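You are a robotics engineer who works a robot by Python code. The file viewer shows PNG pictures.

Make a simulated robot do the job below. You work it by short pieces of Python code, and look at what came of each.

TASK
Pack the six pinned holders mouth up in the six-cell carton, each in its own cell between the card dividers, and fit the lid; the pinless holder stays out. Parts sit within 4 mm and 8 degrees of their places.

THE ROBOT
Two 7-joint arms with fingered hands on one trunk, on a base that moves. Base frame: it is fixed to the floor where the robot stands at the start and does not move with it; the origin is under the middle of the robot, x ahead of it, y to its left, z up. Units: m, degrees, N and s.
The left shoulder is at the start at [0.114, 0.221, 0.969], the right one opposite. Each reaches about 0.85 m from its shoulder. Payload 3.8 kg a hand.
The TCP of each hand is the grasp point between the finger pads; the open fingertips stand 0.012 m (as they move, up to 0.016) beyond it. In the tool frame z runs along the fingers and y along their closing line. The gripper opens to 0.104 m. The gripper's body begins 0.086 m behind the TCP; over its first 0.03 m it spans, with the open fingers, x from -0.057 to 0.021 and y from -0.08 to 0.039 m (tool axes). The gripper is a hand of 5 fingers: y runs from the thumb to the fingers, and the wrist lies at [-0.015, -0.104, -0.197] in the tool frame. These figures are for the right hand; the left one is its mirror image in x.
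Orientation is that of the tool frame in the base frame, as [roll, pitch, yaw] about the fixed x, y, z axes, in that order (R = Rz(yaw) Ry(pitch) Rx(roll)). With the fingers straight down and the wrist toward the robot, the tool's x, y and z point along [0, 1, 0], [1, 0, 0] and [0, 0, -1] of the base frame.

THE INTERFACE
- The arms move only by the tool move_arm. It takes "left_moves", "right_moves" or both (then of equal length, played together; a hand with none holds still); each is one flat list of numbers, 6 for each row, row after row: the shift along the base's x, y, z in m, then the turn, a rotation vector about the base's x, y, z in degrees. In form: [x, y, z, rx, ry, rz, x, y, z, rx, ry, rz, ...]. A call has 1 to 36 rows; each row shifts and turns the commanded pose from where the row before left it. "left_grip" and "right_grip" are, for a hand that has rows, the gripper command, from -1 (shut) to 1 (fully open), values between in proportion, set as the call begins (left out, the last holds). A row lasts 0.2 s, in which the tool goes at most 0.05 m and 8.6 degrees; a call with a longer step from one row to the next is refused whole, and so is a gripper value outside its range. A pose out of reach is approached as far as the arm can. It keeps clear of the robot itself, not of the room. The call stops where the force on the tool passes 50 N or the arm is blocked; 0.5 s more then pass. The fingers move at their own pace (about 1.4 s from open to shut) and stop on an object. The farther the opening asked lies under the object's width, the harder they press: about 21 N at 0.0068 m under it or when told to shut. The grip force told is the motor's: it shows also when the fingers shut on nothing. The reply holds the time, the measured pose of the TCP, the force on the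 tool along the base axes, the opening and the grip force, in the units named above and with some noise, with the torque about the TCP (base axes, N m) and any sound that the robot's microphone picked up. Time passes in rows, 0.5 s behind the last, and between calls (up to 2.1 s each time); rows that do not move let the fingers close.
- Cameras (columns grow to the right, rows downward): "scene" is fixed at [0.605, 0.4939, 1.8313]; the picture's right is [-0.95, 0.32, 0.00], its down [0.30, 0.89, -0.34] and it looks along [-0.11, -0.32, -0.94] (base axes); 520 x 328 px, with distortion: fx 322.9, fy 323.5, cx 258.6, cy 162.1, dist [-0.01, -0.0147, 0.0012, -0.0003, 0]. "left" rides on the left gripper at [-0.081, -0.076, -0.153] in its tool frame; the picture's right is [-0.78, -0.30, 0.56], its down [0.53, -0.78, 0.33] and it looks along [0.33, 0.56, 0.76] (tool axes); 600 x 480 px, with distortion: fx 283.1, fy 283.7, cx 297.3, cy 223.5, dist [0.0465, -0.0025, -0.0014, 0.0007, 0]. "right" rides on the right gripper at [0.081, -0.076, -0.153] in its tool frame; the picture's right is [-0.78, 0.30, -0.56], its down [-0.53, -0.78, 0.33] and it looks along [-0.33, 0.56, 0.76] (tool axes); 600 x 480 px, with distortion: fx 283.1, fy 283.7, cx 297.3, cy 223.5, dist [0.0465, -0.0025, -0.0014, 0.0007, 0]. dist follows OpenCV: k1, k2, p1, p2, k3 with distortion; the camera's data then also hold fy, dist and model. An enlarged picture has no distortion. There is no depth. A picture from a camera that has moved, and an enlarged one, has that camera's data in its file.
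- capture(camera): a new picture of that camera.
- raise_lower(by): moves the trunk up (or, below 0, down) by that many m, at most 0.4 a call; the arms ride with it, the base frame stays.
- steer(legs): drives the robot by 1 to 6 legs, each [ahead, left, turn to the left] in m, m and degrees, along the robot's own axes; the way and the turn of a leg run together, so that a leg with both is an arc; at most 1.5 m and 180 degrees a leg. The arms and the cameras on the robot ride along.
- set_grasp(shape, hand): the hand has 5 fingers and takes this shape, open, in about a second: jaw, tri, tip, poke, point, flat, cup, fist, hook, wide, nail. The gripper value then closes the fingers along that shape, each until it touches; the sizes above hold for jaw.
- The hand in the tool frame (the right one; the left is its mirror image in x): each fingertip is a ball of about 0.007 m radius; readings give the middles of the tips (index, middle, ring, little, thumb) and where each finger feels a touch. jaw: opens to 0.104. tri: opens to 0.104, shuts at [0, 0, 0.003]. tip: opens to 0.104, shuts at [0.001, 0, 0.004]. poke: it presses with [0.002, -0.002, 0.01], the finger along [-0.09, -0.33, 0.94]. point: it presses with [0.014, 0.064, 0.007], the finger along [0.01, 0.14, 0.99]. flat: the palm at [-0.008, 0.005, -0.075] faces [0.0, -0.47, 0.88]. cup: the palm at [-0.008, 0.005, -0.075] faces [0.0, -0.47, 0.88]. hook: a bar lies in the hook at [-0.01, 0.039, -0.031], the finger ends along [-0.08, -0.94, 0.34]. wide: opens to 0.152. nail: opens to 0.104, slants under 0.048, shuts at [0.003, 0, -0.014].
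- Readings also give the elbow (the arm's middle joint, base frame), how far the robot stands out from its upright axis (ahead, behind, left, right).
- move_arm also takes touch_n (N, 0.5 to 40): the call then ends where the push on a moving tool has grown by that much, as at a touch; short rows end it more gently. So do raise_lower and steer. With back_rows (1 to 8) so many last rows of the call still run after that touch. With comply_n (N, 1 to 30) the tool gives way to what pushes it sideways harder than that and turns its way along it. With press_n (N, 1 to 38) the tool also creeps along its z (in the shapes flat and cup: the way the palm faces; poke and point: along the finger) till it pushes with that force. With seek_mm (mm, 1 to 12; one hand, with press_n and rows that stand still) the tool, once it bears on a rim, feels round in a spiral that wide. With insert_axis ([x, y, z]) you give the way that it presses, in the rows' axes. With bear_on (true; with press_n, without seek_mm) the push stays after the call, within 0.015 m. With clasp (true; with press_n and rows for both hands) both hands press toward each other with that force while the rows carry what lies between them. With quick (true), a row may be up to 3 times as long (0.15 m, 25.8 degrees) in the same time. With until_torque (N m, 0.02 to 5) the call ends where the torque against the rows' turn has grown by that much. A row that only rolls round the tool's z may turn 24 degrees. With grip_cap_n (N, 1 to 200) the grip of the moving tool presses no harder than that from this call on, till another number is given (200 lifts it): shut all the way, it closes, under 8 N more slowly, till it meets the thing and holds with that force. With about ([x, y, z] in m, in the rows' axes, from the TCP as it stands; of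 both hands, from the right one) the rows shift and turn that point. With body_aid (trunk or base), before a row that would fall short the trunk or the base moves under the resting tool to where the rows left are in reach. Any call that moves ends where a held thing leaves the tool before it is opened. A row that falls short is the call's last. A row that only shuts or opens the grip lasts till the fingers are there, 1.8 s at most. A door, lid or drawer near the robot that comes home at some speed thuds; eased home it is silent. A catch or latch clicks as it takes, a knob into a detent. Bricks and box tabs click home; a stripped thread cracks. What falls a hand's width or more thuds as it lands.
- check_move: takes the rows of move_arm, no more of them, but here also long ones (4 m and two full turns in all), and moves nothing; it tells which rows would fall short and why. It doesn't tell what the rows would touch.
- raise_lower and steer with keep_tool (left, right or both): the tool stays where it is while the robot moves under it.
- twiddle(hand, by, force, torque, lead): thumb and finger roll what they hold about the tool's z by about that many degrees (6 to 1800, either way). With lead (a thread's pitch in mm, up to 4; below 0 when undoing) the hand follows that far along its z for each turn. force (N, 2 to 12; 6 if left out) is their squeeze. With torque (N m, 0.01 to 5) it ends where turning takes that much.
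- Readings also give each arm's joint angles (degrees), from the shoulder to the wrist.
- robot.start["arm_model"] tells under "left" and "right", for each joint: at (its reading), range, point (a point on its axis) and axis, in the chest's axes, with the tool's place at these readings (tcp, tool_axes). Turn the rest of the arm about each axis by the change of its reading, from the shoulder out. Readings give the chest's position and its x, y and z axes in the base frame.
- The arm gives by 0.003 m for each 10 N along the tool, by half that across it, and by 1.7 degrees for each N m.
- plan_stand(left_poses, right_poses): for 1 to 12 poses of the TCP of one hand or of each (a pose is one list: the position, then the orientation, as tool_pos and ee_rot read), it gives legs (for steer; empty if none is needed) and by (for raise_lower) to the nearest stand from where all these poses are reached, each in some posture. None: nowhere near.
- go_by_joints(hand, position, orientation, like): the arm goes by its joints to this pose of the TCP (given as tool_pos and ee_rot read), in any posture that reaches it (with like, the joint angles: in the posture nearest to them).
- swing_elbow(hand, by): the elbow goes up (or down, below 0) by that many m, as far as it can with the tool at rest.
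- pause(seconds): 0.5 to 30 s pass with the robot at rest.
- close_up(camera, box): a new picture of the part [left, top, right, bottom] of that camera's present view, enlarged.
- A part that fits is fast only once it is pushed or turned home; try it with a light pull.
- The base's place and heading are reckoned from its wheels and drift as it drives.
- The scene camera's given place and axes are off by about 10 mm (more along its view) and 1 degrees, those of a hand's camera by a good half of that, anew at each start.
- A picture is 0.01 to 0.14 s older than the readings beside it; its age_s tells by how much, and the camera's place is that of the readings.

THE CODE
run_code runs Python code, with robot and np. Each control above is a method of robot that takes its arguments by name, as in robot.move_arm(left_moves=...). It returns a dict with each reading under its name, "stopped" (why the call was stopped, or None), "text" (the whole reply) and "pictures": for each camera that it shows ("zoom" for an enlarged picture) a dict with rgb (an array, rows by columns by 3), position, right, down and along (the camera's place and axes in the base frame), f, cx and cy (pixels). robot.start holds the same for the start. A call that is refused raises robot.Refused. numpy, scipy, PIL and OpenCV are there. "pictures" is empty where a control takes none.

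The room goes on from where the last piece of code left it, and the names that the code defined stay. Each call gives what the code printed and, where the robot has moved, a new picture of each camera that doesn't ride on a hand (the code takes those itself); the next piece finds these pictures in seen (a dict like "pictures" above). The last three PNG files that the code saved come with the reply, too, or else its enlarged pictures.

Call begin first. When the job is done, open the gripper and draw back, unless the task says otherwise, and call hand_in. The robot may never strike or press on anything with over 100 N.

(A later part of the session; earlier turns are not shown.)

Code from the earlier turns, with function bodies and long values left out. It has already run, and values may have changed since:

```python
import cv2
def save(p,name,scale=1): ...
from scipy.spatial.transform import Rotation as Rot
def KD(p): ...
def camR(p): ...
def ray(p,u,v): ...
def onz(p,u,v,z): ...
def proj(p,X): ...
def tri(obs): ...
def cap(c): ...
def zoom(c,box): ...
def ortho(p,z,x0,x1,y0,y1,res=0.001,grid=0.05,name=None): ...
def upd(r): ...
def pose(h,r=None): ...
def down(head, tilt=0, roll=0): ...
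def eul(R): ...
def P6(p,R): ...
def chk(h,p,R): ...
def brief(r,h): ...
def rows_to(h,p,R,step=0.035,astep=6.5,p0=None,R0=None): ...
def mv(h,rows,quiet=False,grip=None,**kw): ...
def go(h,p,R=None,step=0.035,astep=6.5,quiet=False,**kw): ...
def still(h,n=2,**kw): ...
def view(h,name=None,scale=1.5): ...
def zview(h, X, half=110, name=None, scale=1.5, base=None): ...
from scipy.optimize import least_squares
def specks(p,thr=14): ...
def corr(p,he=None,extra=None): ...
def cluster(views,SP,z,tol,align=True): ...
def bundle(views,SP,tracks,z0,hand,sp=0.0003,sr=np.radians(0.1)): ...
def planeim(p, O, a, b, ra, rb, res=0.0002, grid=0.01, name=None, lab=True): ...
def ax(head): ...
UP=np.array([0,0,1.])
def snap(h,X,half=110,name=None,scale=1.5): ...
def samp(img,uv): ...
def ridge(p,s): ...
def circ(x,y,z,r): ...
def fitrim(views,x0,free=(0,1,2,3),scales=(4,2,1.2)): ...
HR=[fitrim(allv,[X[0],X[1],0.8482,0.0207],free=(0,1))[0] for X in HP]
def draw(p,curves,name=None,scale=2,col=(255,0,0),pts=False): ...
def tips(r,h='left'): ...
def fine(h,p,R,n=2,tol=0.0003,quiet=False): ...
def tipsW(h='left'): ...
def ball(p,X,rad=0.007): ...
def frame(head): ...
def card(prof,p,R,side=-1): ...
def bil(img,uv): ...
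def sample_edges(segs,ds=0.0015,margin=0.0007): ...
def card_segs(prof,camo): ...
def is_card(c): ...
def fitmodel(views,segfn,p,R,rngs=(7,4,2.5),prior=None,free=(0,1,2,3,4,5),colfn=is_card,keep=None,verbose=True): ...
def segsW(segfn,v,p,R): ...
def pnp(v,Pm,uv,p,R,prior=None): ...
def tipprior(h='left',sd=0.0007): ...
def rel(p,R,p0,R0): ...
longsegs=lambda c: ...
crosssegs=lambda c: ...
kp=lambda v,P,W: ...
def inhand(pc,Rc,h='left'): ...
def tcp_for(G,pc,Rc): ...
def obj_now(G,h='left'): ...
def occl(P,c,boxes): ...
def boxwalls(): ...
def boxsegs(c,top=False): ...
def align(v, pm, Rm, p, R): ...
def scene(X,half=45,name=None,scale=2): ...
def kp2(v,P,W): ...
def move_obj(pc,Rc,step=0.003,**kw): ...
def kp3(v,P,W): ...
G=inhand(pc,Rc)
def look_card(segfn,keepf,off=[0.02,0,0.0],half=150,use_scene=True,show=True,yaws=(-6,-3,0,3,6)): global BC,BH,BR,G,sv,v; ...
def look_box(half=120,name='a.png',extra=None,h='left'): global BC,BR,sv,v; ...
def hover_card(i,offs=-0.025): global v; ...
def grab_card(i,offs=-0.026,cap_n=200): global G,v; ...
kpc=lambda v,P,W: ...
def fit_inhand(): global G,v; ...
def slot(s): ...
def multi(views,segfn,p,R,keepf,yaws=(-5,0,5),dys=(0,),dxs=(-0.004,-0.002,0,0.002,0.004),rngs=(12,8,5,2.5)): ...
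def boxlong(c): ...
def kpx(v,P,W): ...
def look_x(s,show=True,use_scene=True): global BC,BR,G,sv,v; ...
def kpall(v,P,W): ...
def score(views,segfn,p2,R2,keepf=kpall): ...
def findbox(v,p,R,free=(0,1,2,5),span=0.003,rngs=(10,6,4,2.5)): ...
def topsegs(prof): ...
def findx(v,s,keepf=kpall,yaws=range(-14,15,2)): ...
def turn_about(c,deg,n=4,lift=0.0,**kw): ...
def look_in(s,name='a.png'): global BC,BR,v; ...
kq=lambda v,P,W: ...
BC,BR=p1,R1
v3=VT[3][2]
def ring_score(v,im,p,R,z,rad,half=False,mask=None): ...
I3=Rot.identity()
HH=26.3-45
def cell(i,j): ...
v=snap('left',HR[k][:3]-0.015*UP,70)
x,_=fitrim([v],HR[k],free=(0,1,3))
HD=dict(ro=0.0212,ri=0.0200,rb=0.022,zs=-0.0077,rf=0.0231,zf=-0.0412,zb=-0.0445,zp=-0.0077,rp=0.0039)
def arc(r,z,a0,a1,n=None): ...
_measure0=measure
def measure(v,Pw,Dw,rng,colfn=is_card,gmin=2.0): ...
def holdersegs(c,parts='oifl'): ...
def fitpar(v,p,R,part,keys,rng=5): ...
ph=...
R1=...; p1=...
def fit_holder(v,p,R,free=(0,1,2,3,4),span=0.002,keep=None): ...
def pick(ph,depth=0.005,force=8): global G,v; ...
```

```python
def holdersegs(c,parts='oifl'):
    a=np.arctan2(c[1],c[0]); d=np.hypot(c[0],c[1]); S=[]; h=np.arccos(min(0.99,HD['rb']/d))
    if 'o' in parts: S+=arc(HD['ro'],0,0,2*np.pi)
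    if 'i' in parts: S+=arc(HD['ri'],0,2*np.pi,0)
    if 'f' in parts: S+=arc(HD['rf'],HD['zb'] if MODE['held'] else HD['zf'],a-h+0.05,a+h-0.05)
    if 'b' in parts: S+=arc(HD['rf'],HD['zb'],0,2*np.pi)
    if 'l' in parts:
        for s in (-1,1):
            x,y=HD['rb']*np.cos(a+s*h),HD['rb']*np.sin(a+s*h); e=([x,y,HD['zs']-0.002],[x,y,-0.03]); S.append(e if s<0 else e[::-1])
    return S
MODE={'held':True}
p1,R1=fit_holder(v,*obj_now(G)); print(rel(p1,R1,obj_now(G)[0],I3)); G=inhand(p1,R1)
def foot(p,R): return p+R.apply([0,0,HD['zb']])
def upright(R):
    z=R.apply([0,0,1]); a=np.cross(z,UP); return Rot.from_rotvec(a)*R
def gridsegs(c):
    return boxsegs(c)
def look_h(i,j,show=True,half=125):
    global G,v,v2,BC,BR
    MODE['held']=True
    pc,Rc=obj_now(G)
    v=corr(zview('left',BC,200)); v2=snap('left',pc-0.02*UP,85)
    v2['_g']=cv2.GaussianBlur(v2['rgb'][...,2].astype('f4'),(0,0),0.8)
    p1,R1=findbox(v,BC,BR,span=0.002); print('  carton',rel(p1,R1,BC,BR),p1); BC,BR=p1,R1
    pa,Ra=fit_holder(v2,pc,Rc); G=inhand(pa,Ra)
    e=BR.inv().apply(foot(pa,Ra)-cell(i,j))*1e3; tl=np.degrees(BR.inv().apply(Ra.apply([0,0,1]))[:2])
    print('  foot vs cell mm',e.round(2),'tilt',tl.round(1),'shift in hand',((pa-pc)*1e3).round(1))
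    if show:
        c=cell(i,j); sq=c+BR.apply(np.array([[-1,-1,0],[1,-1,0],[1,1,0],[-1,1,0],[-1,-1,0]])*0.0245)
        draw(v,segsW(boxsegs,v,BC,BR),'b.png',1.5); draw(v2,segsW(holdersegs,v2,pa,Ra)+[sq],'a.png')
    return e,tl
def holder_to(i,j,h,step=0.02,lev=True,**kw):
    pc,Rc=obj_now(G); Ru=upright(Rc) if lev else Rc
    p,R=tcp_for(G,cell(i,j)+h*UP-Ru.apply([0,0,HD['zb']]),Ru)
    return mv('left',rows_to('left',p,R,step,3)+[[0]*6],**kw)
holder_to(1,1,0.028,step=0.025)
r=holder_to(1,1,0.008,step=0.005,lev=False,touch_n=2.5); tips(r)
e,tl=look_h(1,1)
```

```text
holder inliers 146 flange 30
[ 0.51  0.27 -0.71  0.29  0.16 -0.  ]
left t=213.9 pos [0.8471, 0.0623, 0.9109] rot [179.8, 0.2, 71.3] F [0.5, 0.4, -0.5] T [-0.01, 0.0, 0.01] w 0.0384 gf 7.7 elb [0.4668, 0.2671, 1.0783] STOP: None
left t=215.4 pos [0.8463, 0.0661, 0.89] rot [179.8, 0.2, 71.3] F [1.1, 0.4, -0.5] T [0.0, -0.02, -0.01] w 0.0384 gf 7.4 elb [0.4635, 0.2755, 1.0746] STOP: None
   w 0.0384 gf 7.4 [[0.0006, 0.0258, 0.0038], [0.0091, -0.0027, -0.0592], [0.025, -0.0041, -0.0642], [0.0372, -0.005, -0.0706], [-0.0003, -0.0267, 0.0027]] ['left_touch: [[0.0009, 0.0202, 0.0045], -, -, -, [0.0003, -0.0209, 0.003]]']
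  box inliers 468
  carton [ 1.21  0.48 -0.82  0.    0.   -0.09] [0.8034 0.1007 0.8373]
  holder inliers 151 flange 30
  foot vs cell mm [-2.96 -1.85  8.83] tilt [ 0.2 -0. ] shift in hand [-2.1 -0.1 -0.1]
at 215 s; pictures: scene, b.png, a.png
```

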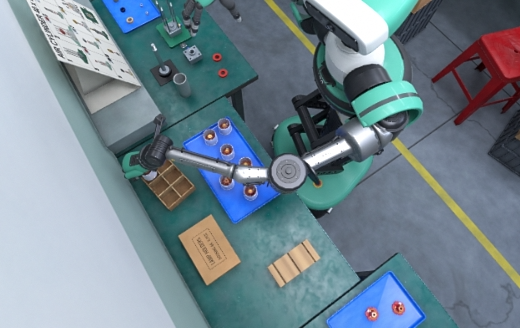

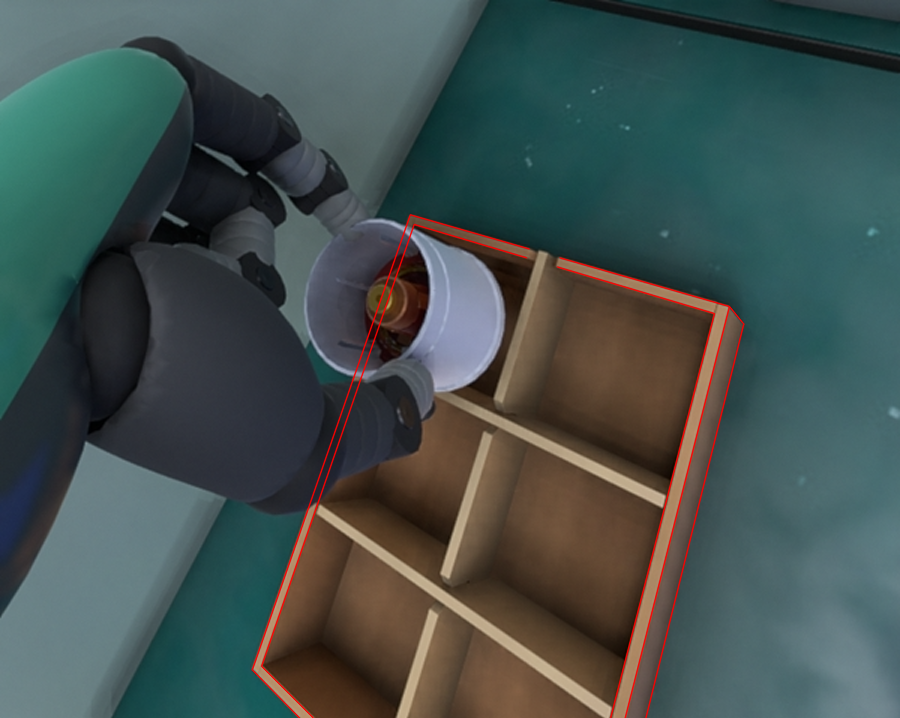

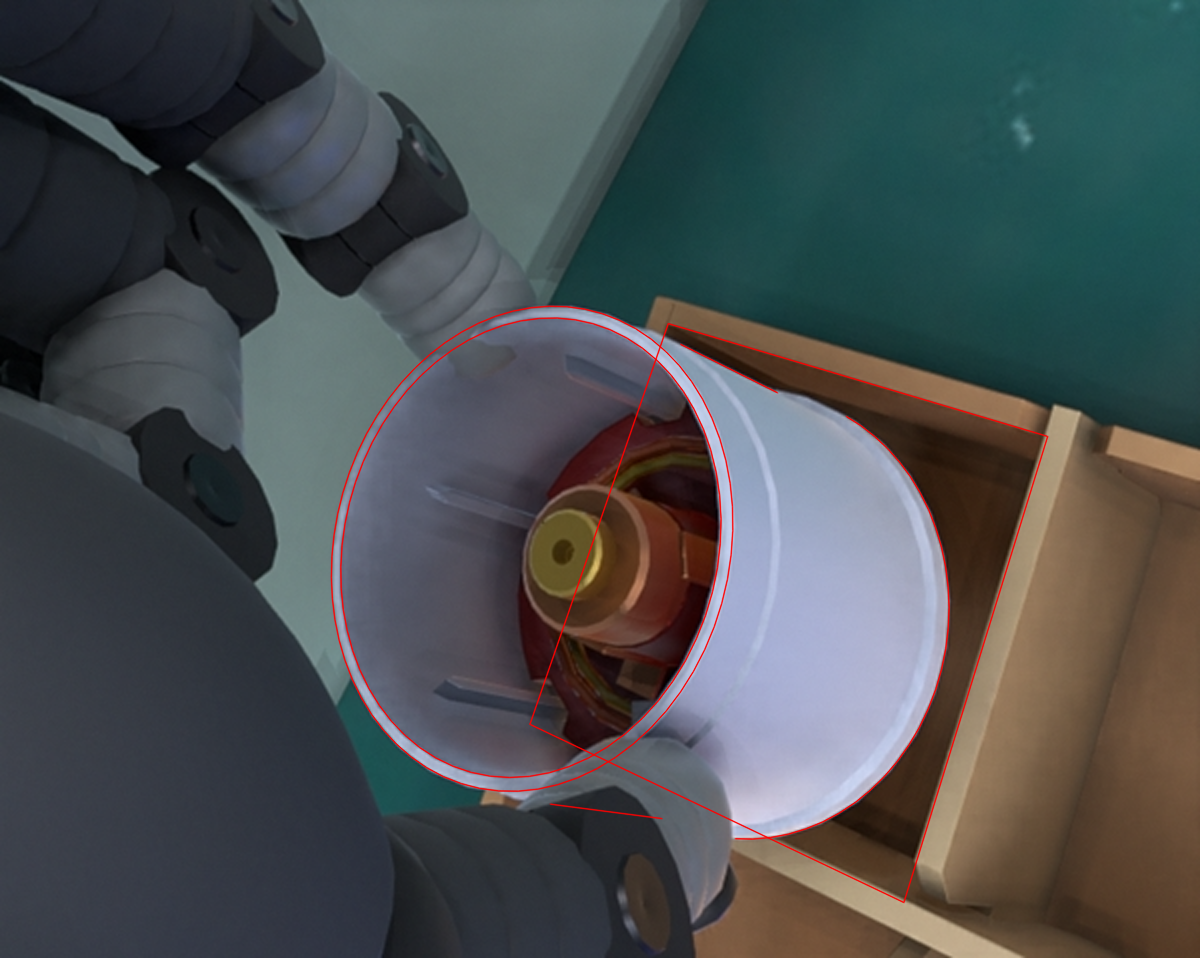

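```python
def servo(i,j,e,h=4.0,tol=0.7,n=5):
    for it in range(n):
        if np.abs(e[:2]).max()<tol and abs(e[2]-h)<2.0: break
        g=1.0 if it==0 else 0.7
        d=BR.apply([-e[0]*g*1e-3,-e[1]*g*1e-3,(h-e[2])*1e-3 if e[2]>h+1 or e[2]<h-1.5 else 0])
        r=mv('left',[list(d/2)+[0,0,0]]*2+[[0]*6]*2,quiet=True); print('  tcp',r['left_tool_pos'],'cmd',(d*1e3).round(1))
        e,tl=look_h(i,j)
    return e
e=servo(1,1,e)
```

```text
tcp [0.848, 0.0644, 0.8848] cmd [ 3.  -1.8 -4.8]
  box inliers 440
  carton [ 0.66  0.52  0.69  0.    0.   -0.05] [0.8041 0.1004 0.838 ]
  holder inliers 153 flange 30
  foot vs cell mm [ 0.2  -0.24  3.59] tilt [ 0.1 -0. ] shift in hand [ 1.9 -0.8  0.7]
at 216 s; pictures: scene, b.png, a.png
```

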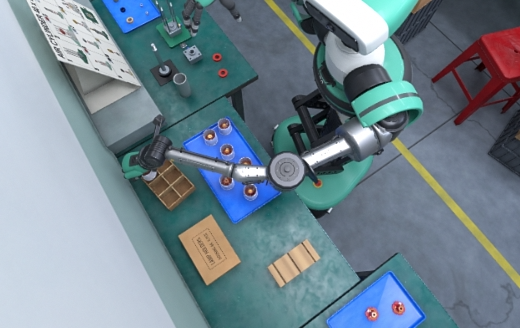

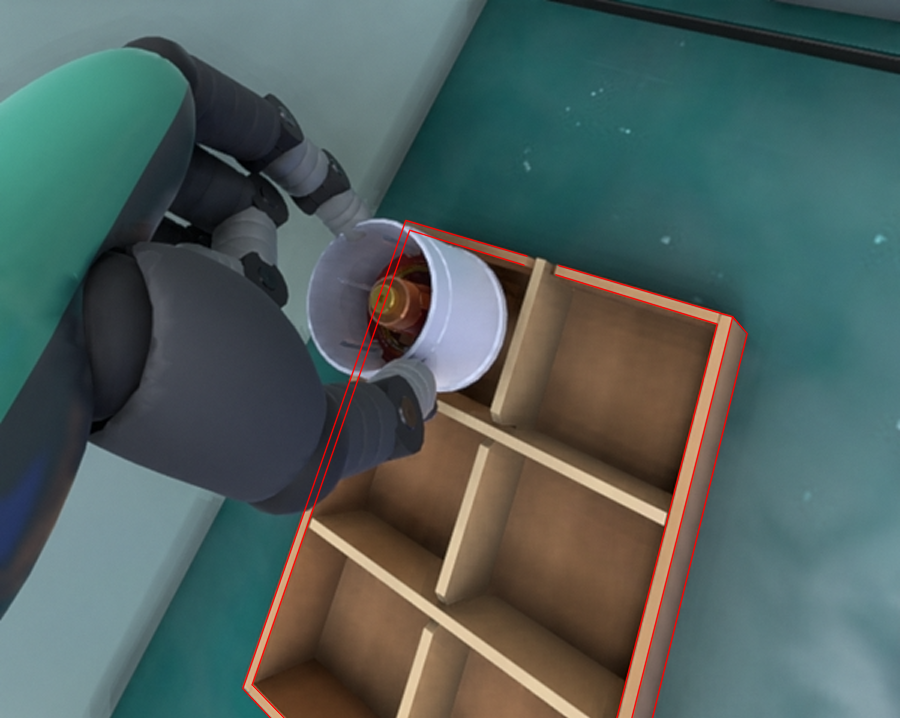

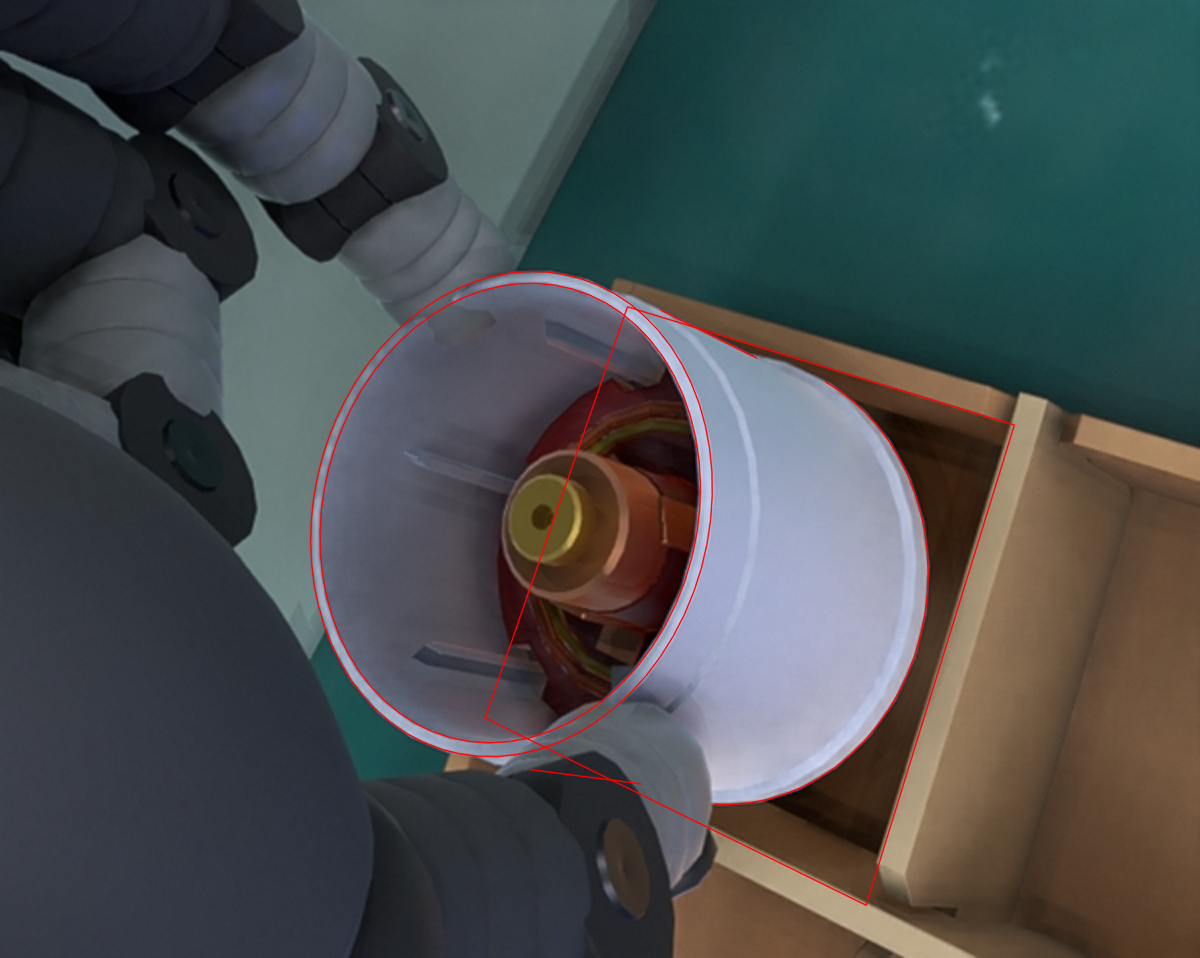

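```python
r=mv('left',[[0,0,-0.002,0,0,0]]*5+[[0]*6],touch_n=2); tips(r)
e,tl=look_h(1,1)
```

```text
left t=217.8 pos [0.8493, 0.0647, 0.8751] rot [179.8, 0.2, 71.3] F [-0.8, -1.0, 0.1] T [-0.02, -0.02, -0.02] w 0.0384 gf 8.6 elb [0.462, 0.2667, 1.0654] STOP: None
   w 0.0384 gf 8.6 [[0.0006, 0.0258, 0.0038], [0.0091, -0.0027, -0.0592], [0.025, -0.0041, -0.0642], [0.0372, -0.005, -0.0706], [-0.0003, -0.0267, 0.0027]] ['left_touch: [[0.0001, 0.0211, 0.0036], -, -, -, [-0.0006, -0.0211, 0.0033]]']
  box inliers 420
  carton [ 0.39 -0.15 -1.25  0.    0.   -0.  ] [0.8042 0.1    0.8367]
  holder inliers 144 flange 24
  foot vs cell mm [ 0.27  0.96 -5.7 ] tilt [ 0.1 -0. ] shift in hand [-0.1 -0.3 -0.8]
at 218 s; pictures: scene, b.png, a.png
```

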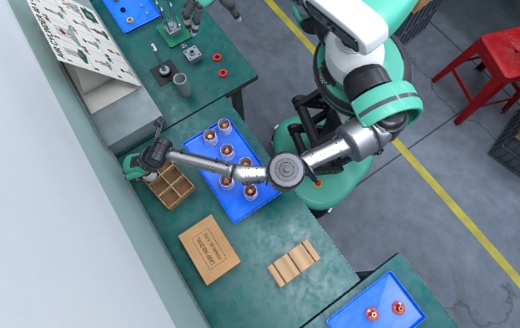

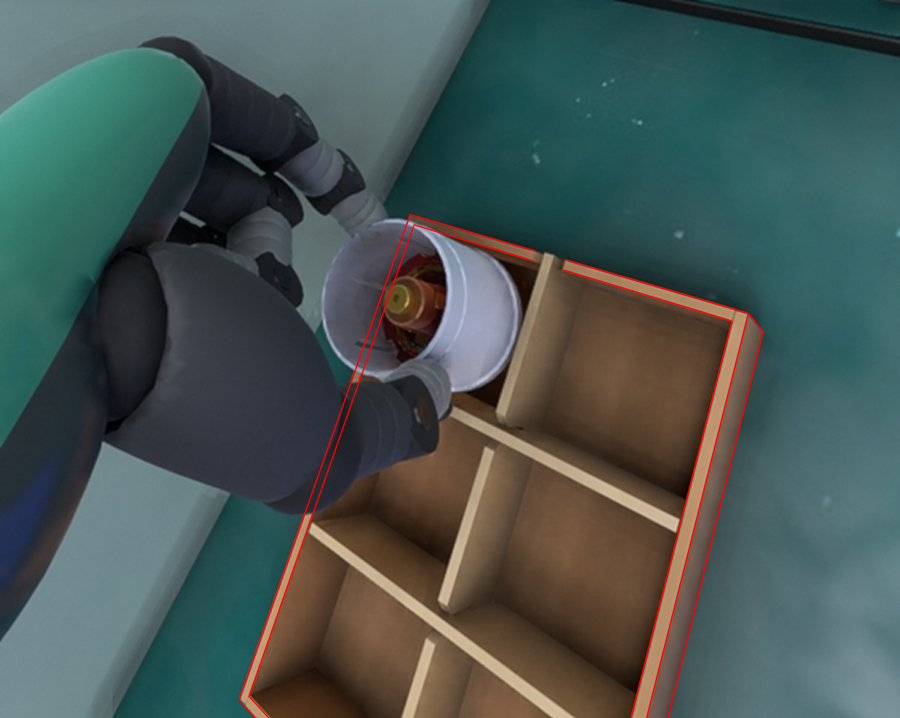

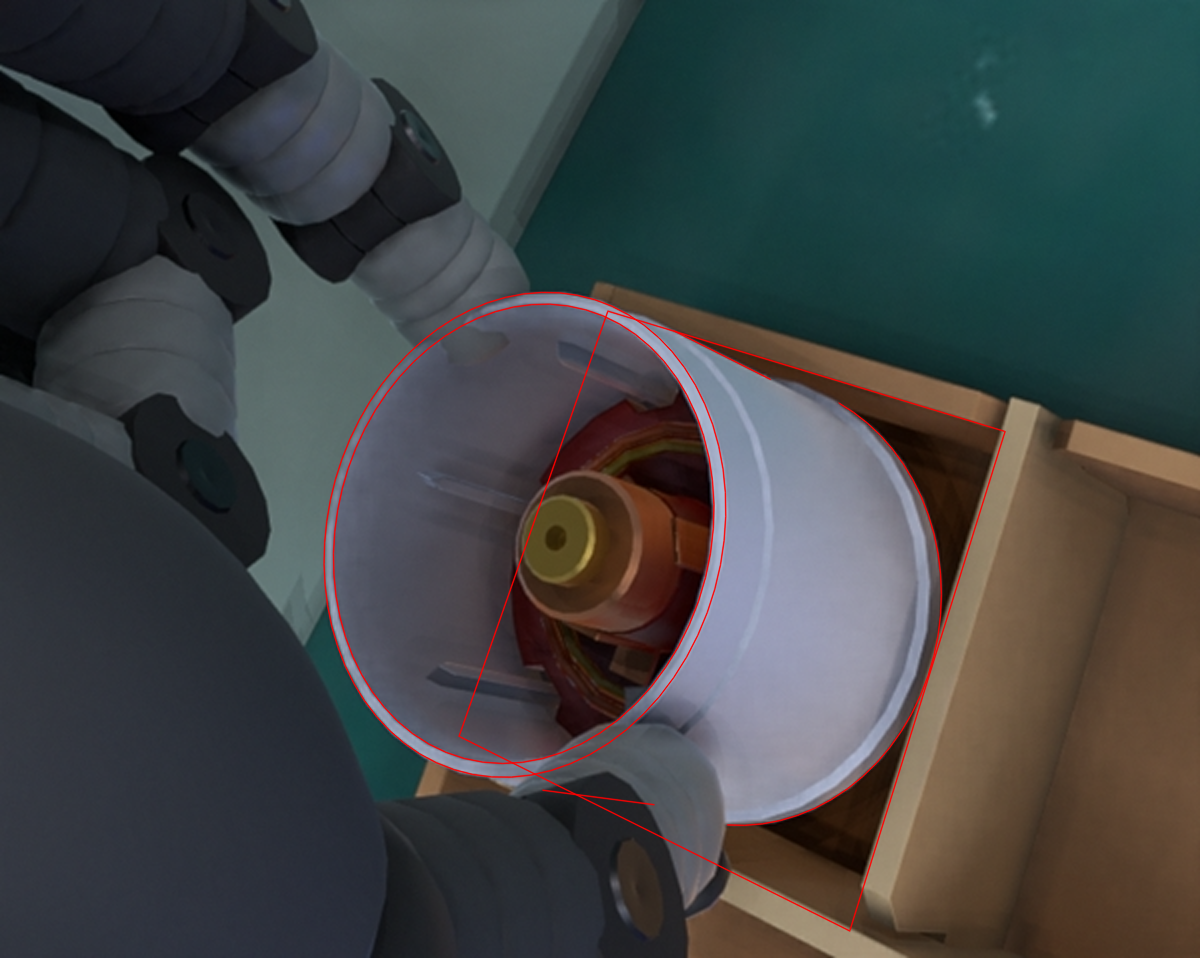

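```python
def set_down(e):
    rem=(32.5+e[2])*1e-3
    dxy=BR.apply([-e[0]*0.5e-3,-e[1]*0.5e-3,0]); n=6
    rows=[list(dxy/n+[0,0,-(rem-0.003)/n])+[0,0,0]]*n+[[0,0,-0.001,0,0,0]]*5+[[0]*6]
    z0=pose('left')[0][2]
    r=mv('left',rows,touch_n=2.0); print('  went down',round((z0-r['left_tool_pos'][2])*1e3,1),'of',round(rem*1e3,1)); tips(r)
    return (z0-r['left_tool_pos'][2])-rem
def release():
    r=still('left',1,grip=0.0,quiet=True); tips(r)
    r=mv('left',[[0,0,0.004,0,0,0]]*3+[[0,0,0.015,0,0,0]]*3+[[0]*6],quiet=True)
d=set_down(e)
v2=snap('left',pose('left')[0],110,'c.png')
if d>-0.003:
    release()
    v=snap('left',BC,150,'a.png',2)
```

```text
left t=220.6 pos [0.8477, 0.0648, 0.8477] rot [179.9, 0.2, 71.3] F [-0.1, 1.2, 1.5] T [0.03, 0.02, -0.01] w 0.0384 gf 8.3 elb [0.4601, 0.2656, 1.0508] STOP: stopped in row 12 (left hand): the force on the tool changed by as much as was asked; the commanded pose now lies on the row's line, as far along as the tool got
  went down 27.4 of 26.8
   w 0.0384 gf 8.3 [[0.0006, 0.0258, 0.0038], [0.0091, -0.0027, -0.0592], [0.025, -0.0041, -0.0642], [0.0372, -0.005, -0.0706], [0.0009, -0.0273, 0.0027]] ['left_touch: [[0.0004, 0.0214, 0.0048], -, -, -, [0.0003, -0.0231, 0.0042]]']
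   w 0.0541 gf 0.0 [[0.0001, 0.0337, 0.0044], [0.0093, -0.0028, -0.0478], [0.026, -0.007, -0.0586], [0.0358, -0.0081, -0.0627], [0.0001, -0.0348, 0.0033]] ['left_touch: [[-0.004, 0.0369, 0.012], -, -, -, [-0.0036, -0.0382, 0.0123]]']
at 224 s; pictures: scene, c.png, a.png
```

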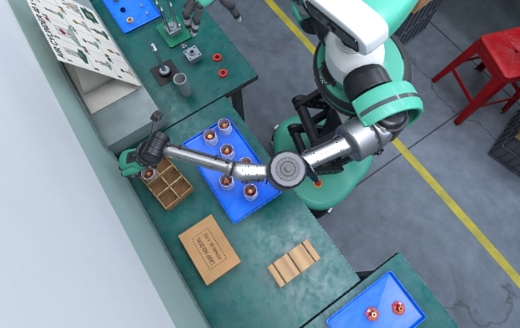

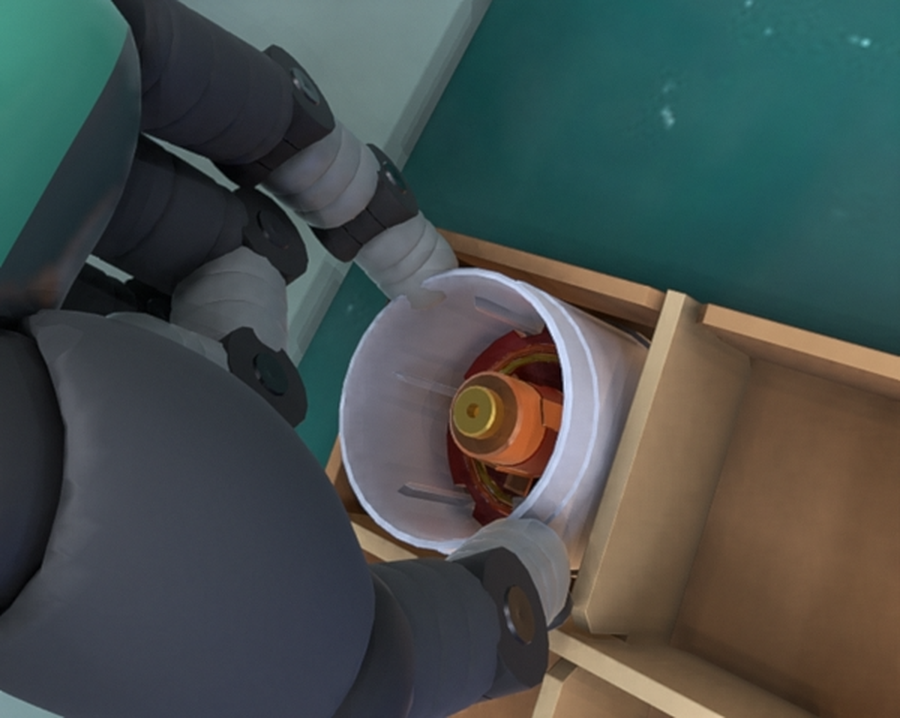

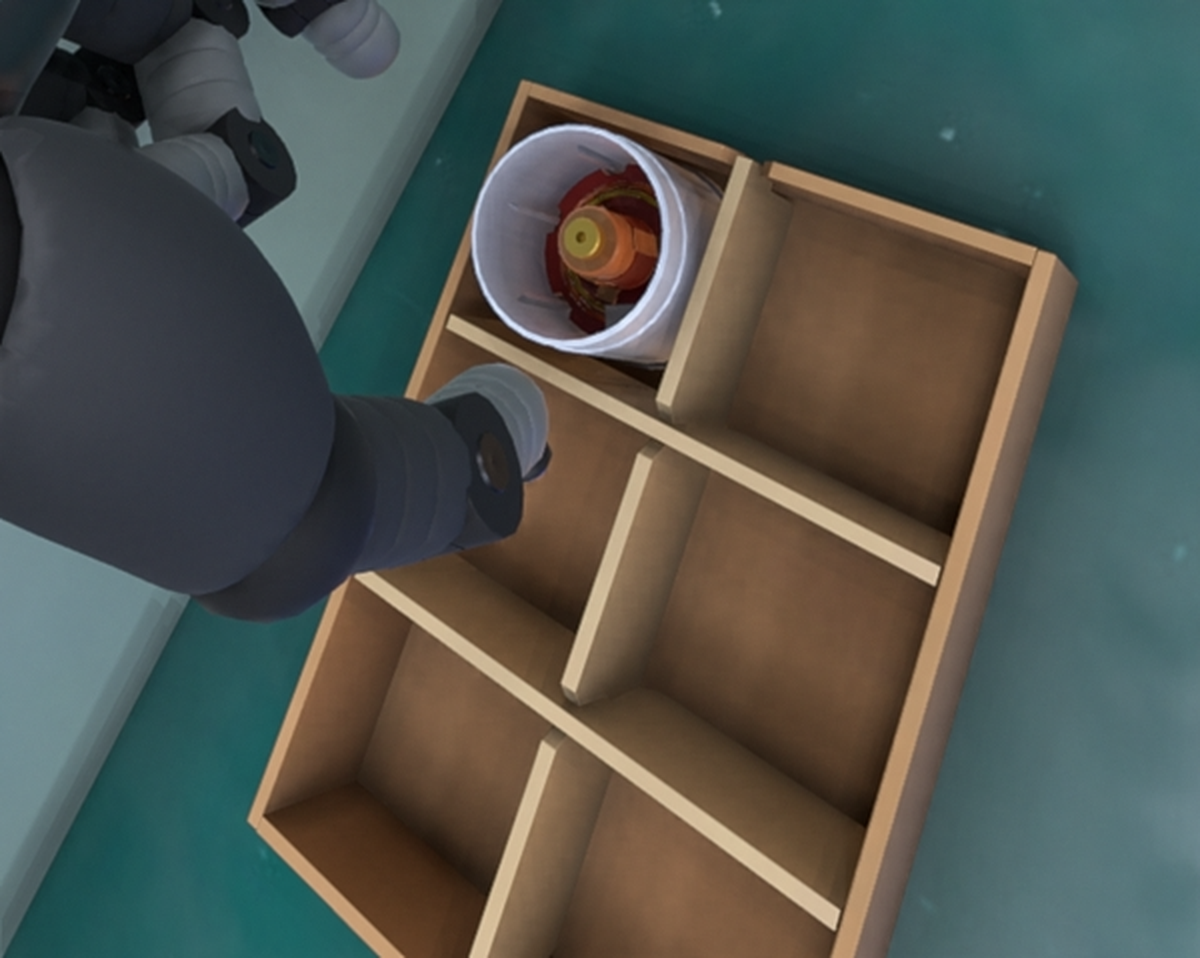

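```python
XC={1:(0,0),-1:(0,0)}
def check_box(name='b.png'):
    global v,BC,BR
    v=snap('left',BC,130)
    p1,R1=findbox(v,BC,BR); print('carton',rel(p1,R1,BC,BR),p1); BC,BR=p1,R1
    o={s:findx(v,s,yaws=(-4,-2,0,2,4)) for s in (1,-1)}
    for s in o: q=rel(*o[s],*slot(s)); XC[s]=(q[1],q[5])
    draw(v,sum([segsW(lambda c:[g for g in crosssegs(c) if g[0][2]>-1e-4 and g[1][2]>-1e-4],v,*o[s]) for s in o],[])+segsW(boxsegs,v,BC,BR),name,1.5)
def cell(i,j):
    # middle between the measured walls
    y=j*0.026
    def xc(s): return s*0.0261+XC[s][0]*1e-3-np.radians(XC[s][1])*y
    lo={-1:-0.07675,0:xc(-1)+0.0015,1:xc(1)+0.0015}[i]; hi={-1:xc(-1)-0.0015,0:xc(1)-0.0015,1:0.07675}[i]
    cell.width=hi-lo
    return BC+BR.apply([(lo+hi)/2,y,0])
def hover_holder(k):
    global v
    still('left',1,grip=0.1,quiet=True)
    go('left',HR[k][:3]+0.07*UP,down(HH),quiet=True); go('left',HR[k][:3]+0.03*UP,down(HH),step=0.015,quiet=True); still('left',2)
    v=snap('left',HR[k][:3]-0.015*UP,70); MODE['held']=False
    p1,R1=fit_holder(v,HR[k][:3],I3,free=(0,1,2)); print('holder',k,rel(p1,R1,HR[k][:3],I3)); MODE['held']=True
    draw(v,segsW(lambda c:holdersegs(c,'oi'),v,p1,R1),'c.png',1.2)
    return p1
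def pick(ph,depth=0.004,force=8):
    global G,v
    f_,r_=ax(HH); tg=ph-0.0008*f_+(0.0035-depth)*UP
    r=mv('left',rows_to('left',np.r_[tg[:2],tg[2]+0.016],down(HH),0.008)+[[0,0,-0.004,0,0,0]]*4+[[0]*6],touch_n=3,quiet=True)
    if r['stopped']: return None
    err=tg-pose('left')[0]; print('  grasp err',(err*1e3).round(1))
    if np.abs(err).max()>0.0012:
        mv('left',[list(err*0.6)+[0,0,0],[0]*6],quiet=True); print('  grasp err',((tg-pose('left')[0])*1e3).round(1))
    r=still('left',1,grip=-0.07,grip_cap_n=force,quiet=True)
    r=still('left',4,grip=-0.5,grip_cap_n=force,quiet=True); tips(r)
    G=inhand(ph,I3)
    r=mv('left',[[0,0,0.003,0,0,0]]*3+[[0,0,0.01,0,0,0]]*5+[[0,0,0.004,0,0,0]]+[[0]*6]*2); tips(r)
    pc,Rc=obj_now(G); v=snap('left',pc-0.015*UP,80); MODE['held']=True
    p1,R1=fit_holder(v,pc,Rc); print('holder shift in hand',rel(p1,R1,pc,Rc),'rim above TCP',(p1-pose('left')[0]).round(4)); G=inhand(p1,R1)
    draw(v,segsW(holdersegs,v,p1,R1),'a.png',1.2)
    return p1,R1
def to_look():
    go('left',np.r_[BC[:2]+[-0.03,0.06],0.945],down(HH),quiet=True); still('left',2,quiet=True)
to_look(); check_box()
ph=hover_holder(5)
o=pick(ph)
```

```text
box inliers 691
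carton [-0.25  3.72  1.44  0.    0.   -1.68] [0.8074 0.1018 0.8382]
  cross 1 inliers 130 [-0.03 -0.49  0.    0.    0.   -0.25]
  cross -1 inliers 130 [-0.02 -0.66  0.    0.    0.    0.3 ]
left t=230.0 pos [0.6259, -0.0013, 0.8785] rot [-179.5, 0.2, 71.2] F [0.0, -0.2, -0.4] T [0.02, 0.01, -0.01] w 0.057 gf 0.0 elb [0.4317, 0.3585, 1.066] STOP: None
  holder inliers 173 flange 29
holder 5 [ 1.24 -0.48  0.03  0.    0.    0.  ]
  grasp err [ 1.6  2.6 -0.2]
  grasp err [0.6 2.  1. ]
   w 0.0363 gf 8.5 [[0.0002, 0.0258, 0.0038], [0.0092, -0.0024, -0.0565], [0.0251, -0.0076, -0.0627], [0.0352, -0.0068, -0.0672], [-0.0002, -0.0268, 0.0034]] ['left_touch: [[-0.001, 0.021, 0.0042], -, -, -, [-0.0003, -0.0216, 0.0027]]']
left t=236.9 pos [0.6227, -0.0041, 0.9109] rot [179.8, -0.5, 71.3] F [-0.1, -0.5, -0.8] T [0.02, 0.02, 0.0] w 0.0365 gf 8.2 elb [0.4325, 0.3555, 1.0768] STOP: None
   w 0.0365 gf 8.2 [[0.0002, 0.0258, 0.0038], [0.008, -0.0017, -0.0586], [0.0243, -0.0057, -0.0658], [0.0369, -0.0064, -0.0701], [-0.0002, -0.0268, 0.0034]] ['left_touch: [[-0.0012, 0.021, 0.0048], -, -, -, [-0.0003, -0.0221, 0.0027]]']
  holder inliers 149 flange 30
holder shift in hand [ 1.42  0.48  0.15 -0.18 -0.78  0.  ] rim above TCP [ 0.0021 -0.0003  0.001 ]
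at 237 s; pictures: scene, b.png, c.png, a.png
```

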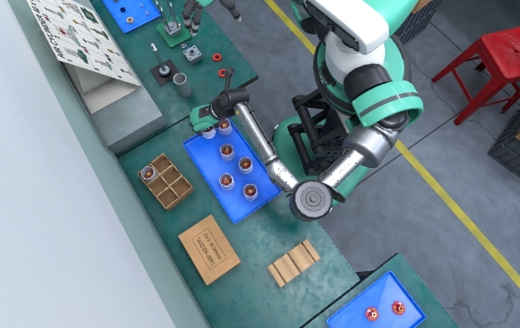

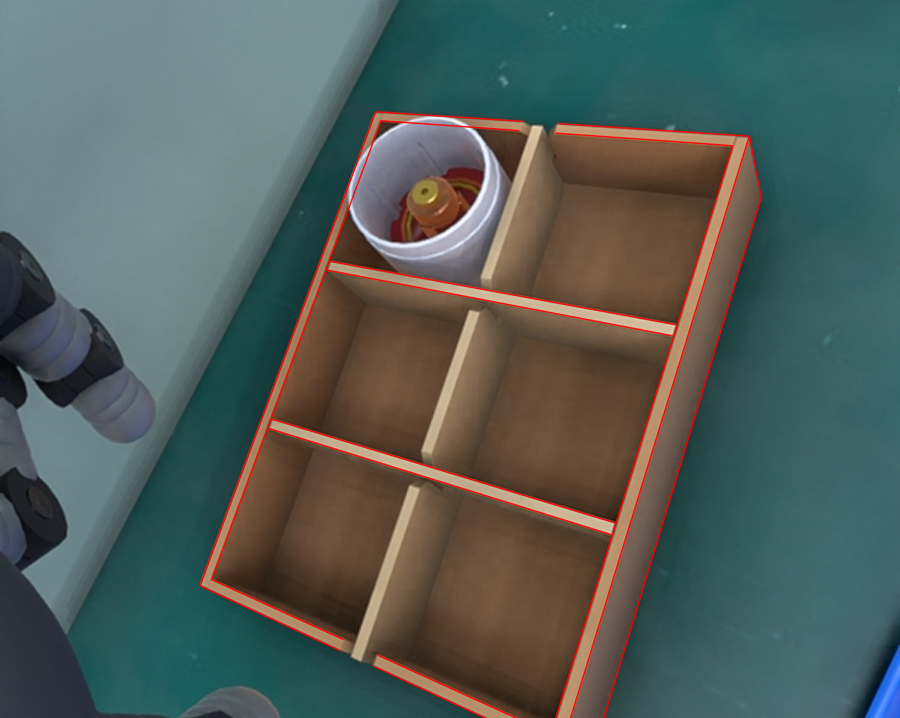

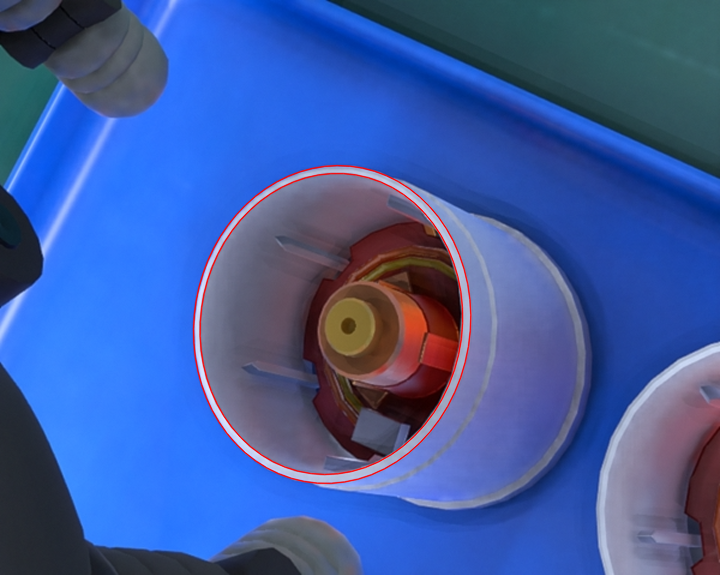

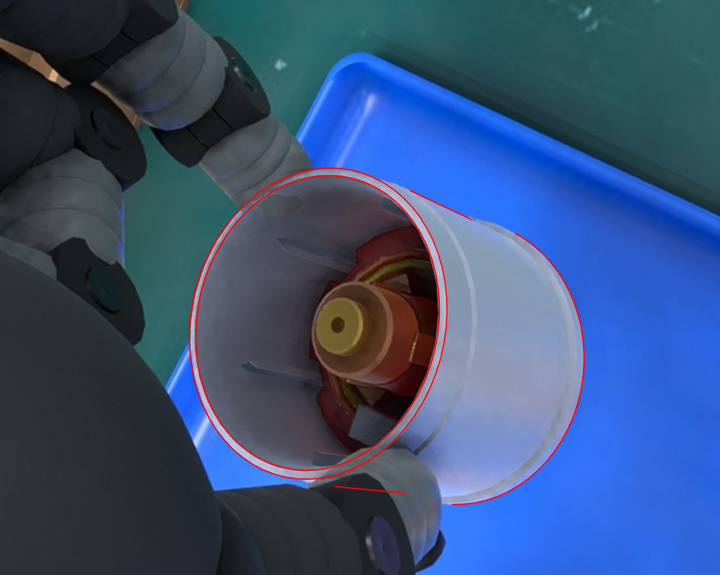

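```python
def over(i,j):
    holder_to(i,j,0.028,step=0.025,quiet=True)
    r=holder_to(i,j,0.008,step=0.005,lev=False,touch_n=2.5,quiet=True); still('left',1,quiet=True)
    print('cell width',round(cell.width*1e3,1))
    e,tl=look_h(i,j); return servo(i,j,e)
def enter(i,j,e):
    if np.abs(e[:2]).max()>1.0: print('not aligned'); return None
    r=mv('left',[[0,0,-0.002,0,0,0]]*5+[[0]*6],touch_n=2); tips(r)
    e,tl=look_h(i,j)
    if r['stopped'] or e[2]>-3.5 or np.abs(tl).max()>3: print('CHECK'); return None
    return e
e=over(0,1)
e=enter(0,1,e)
```

```text
cell width 49.6
  box inliers 570
  carton [ 1.57 -0.8  -0.58  0.    0.   -0.06] [0.8073 0.1001 0.8376]
  holder inliers 146 flange 30
  foot vs cell mm [-2.61 -1.57  7.46] tilt [-0.2 -0.1] shift in hand [-2.5 -0.2  0.3]
  tcp [0.8307, 0.112, 0.8836] cmd [ 2.5 -1.7 -3.5]
  box inliers 556
  carton [0.06 0.55 0.33 0.   0.   0.08] [0.8079 0.1002 0.8379]
  holder inliers 152 flange 30
  foot vs cell mm [-0.25  0.64  4.61] tilt [-0.3 -0.1] shift in hand [1.3 0.8 0.9]
left t=244.3 pos [0.8288, 0.1126, 0.873] rot [-179.6, -0.2, 71.1] F [0.3, 0.0, -0.7] T [-0.03, -0.03, 0.02] w 0.0366 gf 8.1 elb [0.4504, 0.3162, 1.0602] STOP: None
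   w 0.0366 gf 8.1 [[-0.0011, 0.0261, 0.0036], [0.008, -0.0017, -0.0586], [0.0253, -0.0039, -0.0658], [0.0369, -0.0064, -0.0701], [-0.0001, -0.0259, 0.003]] ['left_touch: [[0.0001, 0.0221, 0.0039], -, -, -, [0.001, -0.0213, 0.0033]]']
  box inliers 542
  carton [ 0.61  0.07 -1.02  0.    0.   -0.08] [0.8082 0.0997 0.8369]
  holder inliers 142 flange 24
  foot vs cell mm [-0.74  0.46 -5.8 ] tilt [0.2 0. ] shift in hand [ 2.1 -1.1 -0.8]
at 244 s; pictures: scene, b.png, a.png
```

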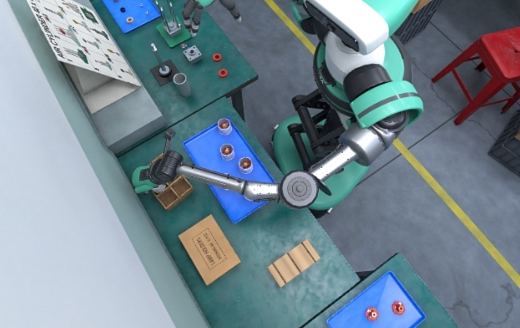

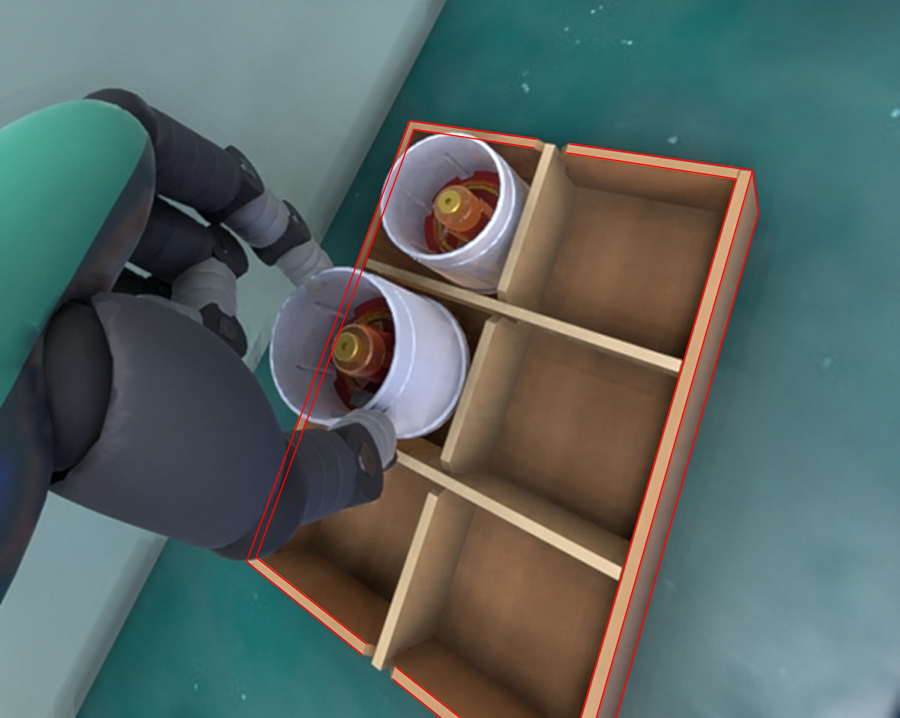

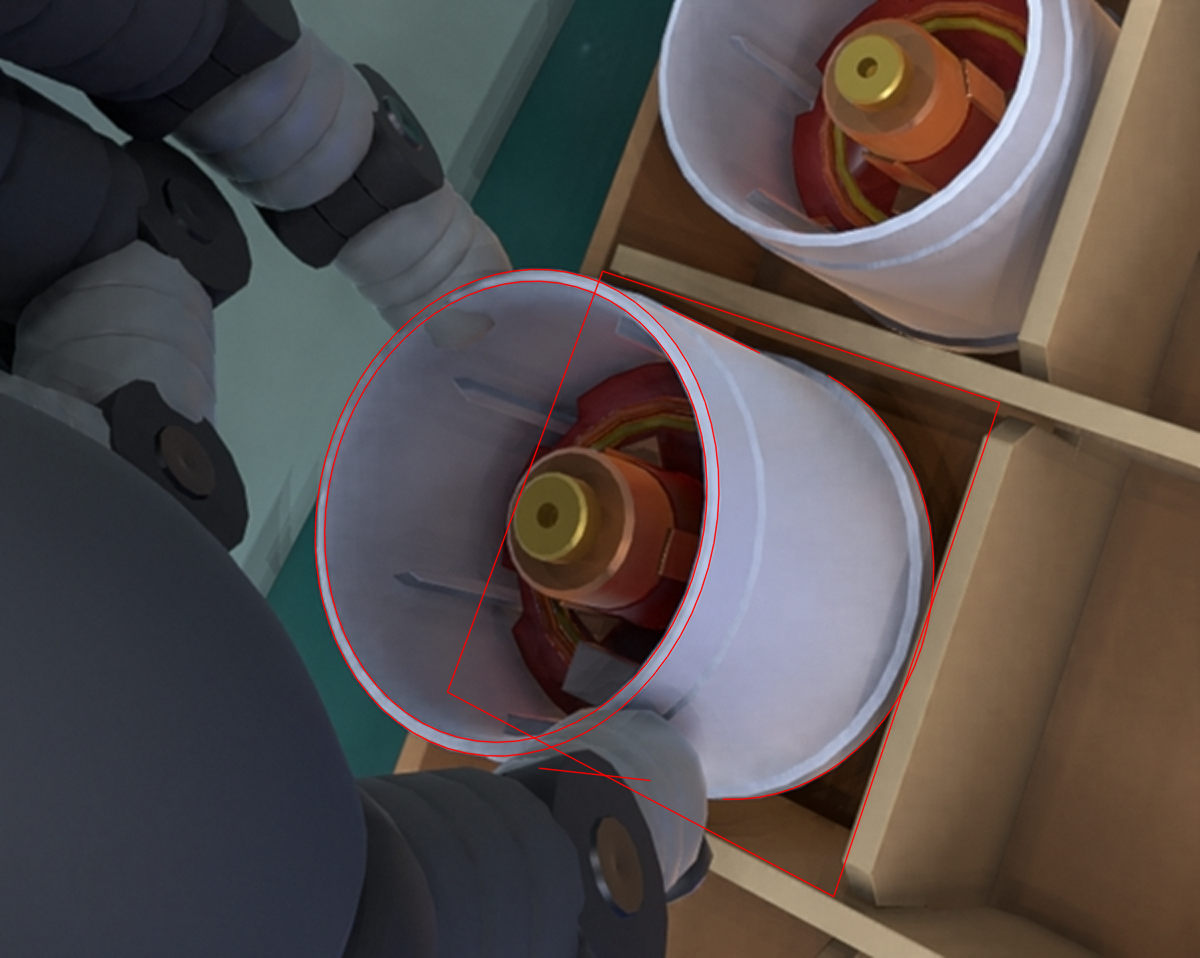

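```python
def set_down(e,gap=0.002):
    rem=(32.5+e[2])*1e-3-gap
    dxy=BR.apply([-e[0]*0.5e-3,-e[1]*0.5e-3,0]); n=6
    rows=[list(dxy/n+[0,0,-(rem-0.003)/n])+[0,0,0]]*n+[[0,0,-0.001,0,0,0]]*3+[[0]*6]
    z0=pose('left')[0][2]
    r=mv('left',rows,touch_n=2.0); print('  went down',round((z0-r['left_tool_pos'][2])*1e3,1),'of',round(rem*1e3,1)); tips(r)
    return (z0-r['left_tool_pos'][2])-rem
def release():
    r=still('left',1,grip=-0.06,quiet=True); tips(r)
    r=mv('left',[[0,0,0.004,0,0,0]]*3+[[0,0,0.015,0,0,0]]*3+[[0]*6],quiet=True)
d=set_down(e)
if d>-0.003:
    release(); to_look(); check_box()
```

```text
left t=246.5 pos [0.8307, 0.1115, 0.8499] rot [-179.6, -0.2, 71.1] F [0.2, 0.0, -0.5] T [0.02, 0.01, 0.01] w 0.0381 gf 7.6 elb [0.4482, 0.3126, 1.0509] STOP: None
  went down 23.1 of 24.7
   w 0.0381 gf 7.6 [[-0.0011, 0.0261, 0.0036], [0.008, -0.0017, -0.0586], [0.0253, -0.0039, -0.0658], [0.0369, -0.0064, -0.0701], [-0.0001, -0.0259, 0.003]] ['left_touch: [[-0.0005, 0.0224, 0.0038], -, -, -, [-0.0003, -0.0208, 0.0029]]']
   w 0.0477 gf 0.1 [[0.0003, 0.0306, 0.0037], [0.0089, -0.0035, -0.048], [0.0246, -0.0066, -0.0564], [0.0361, -0.0093, -0.0644], [0.0004, -0.032, 0.0031]] []
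  box inliers 647
carton [-1.58 -0.74  1.49  0.    0.   -0.08] [0.8068 0.1009 0.8384]
  cross 1 inliers 130 [-0.02 -0.32  0.    0.    0.   -0.38]
  cross -1 inliers 130 [-0.   -0.08  0.    0.    0.    1.12]
at 252 s; pictures: scene, b.png
```

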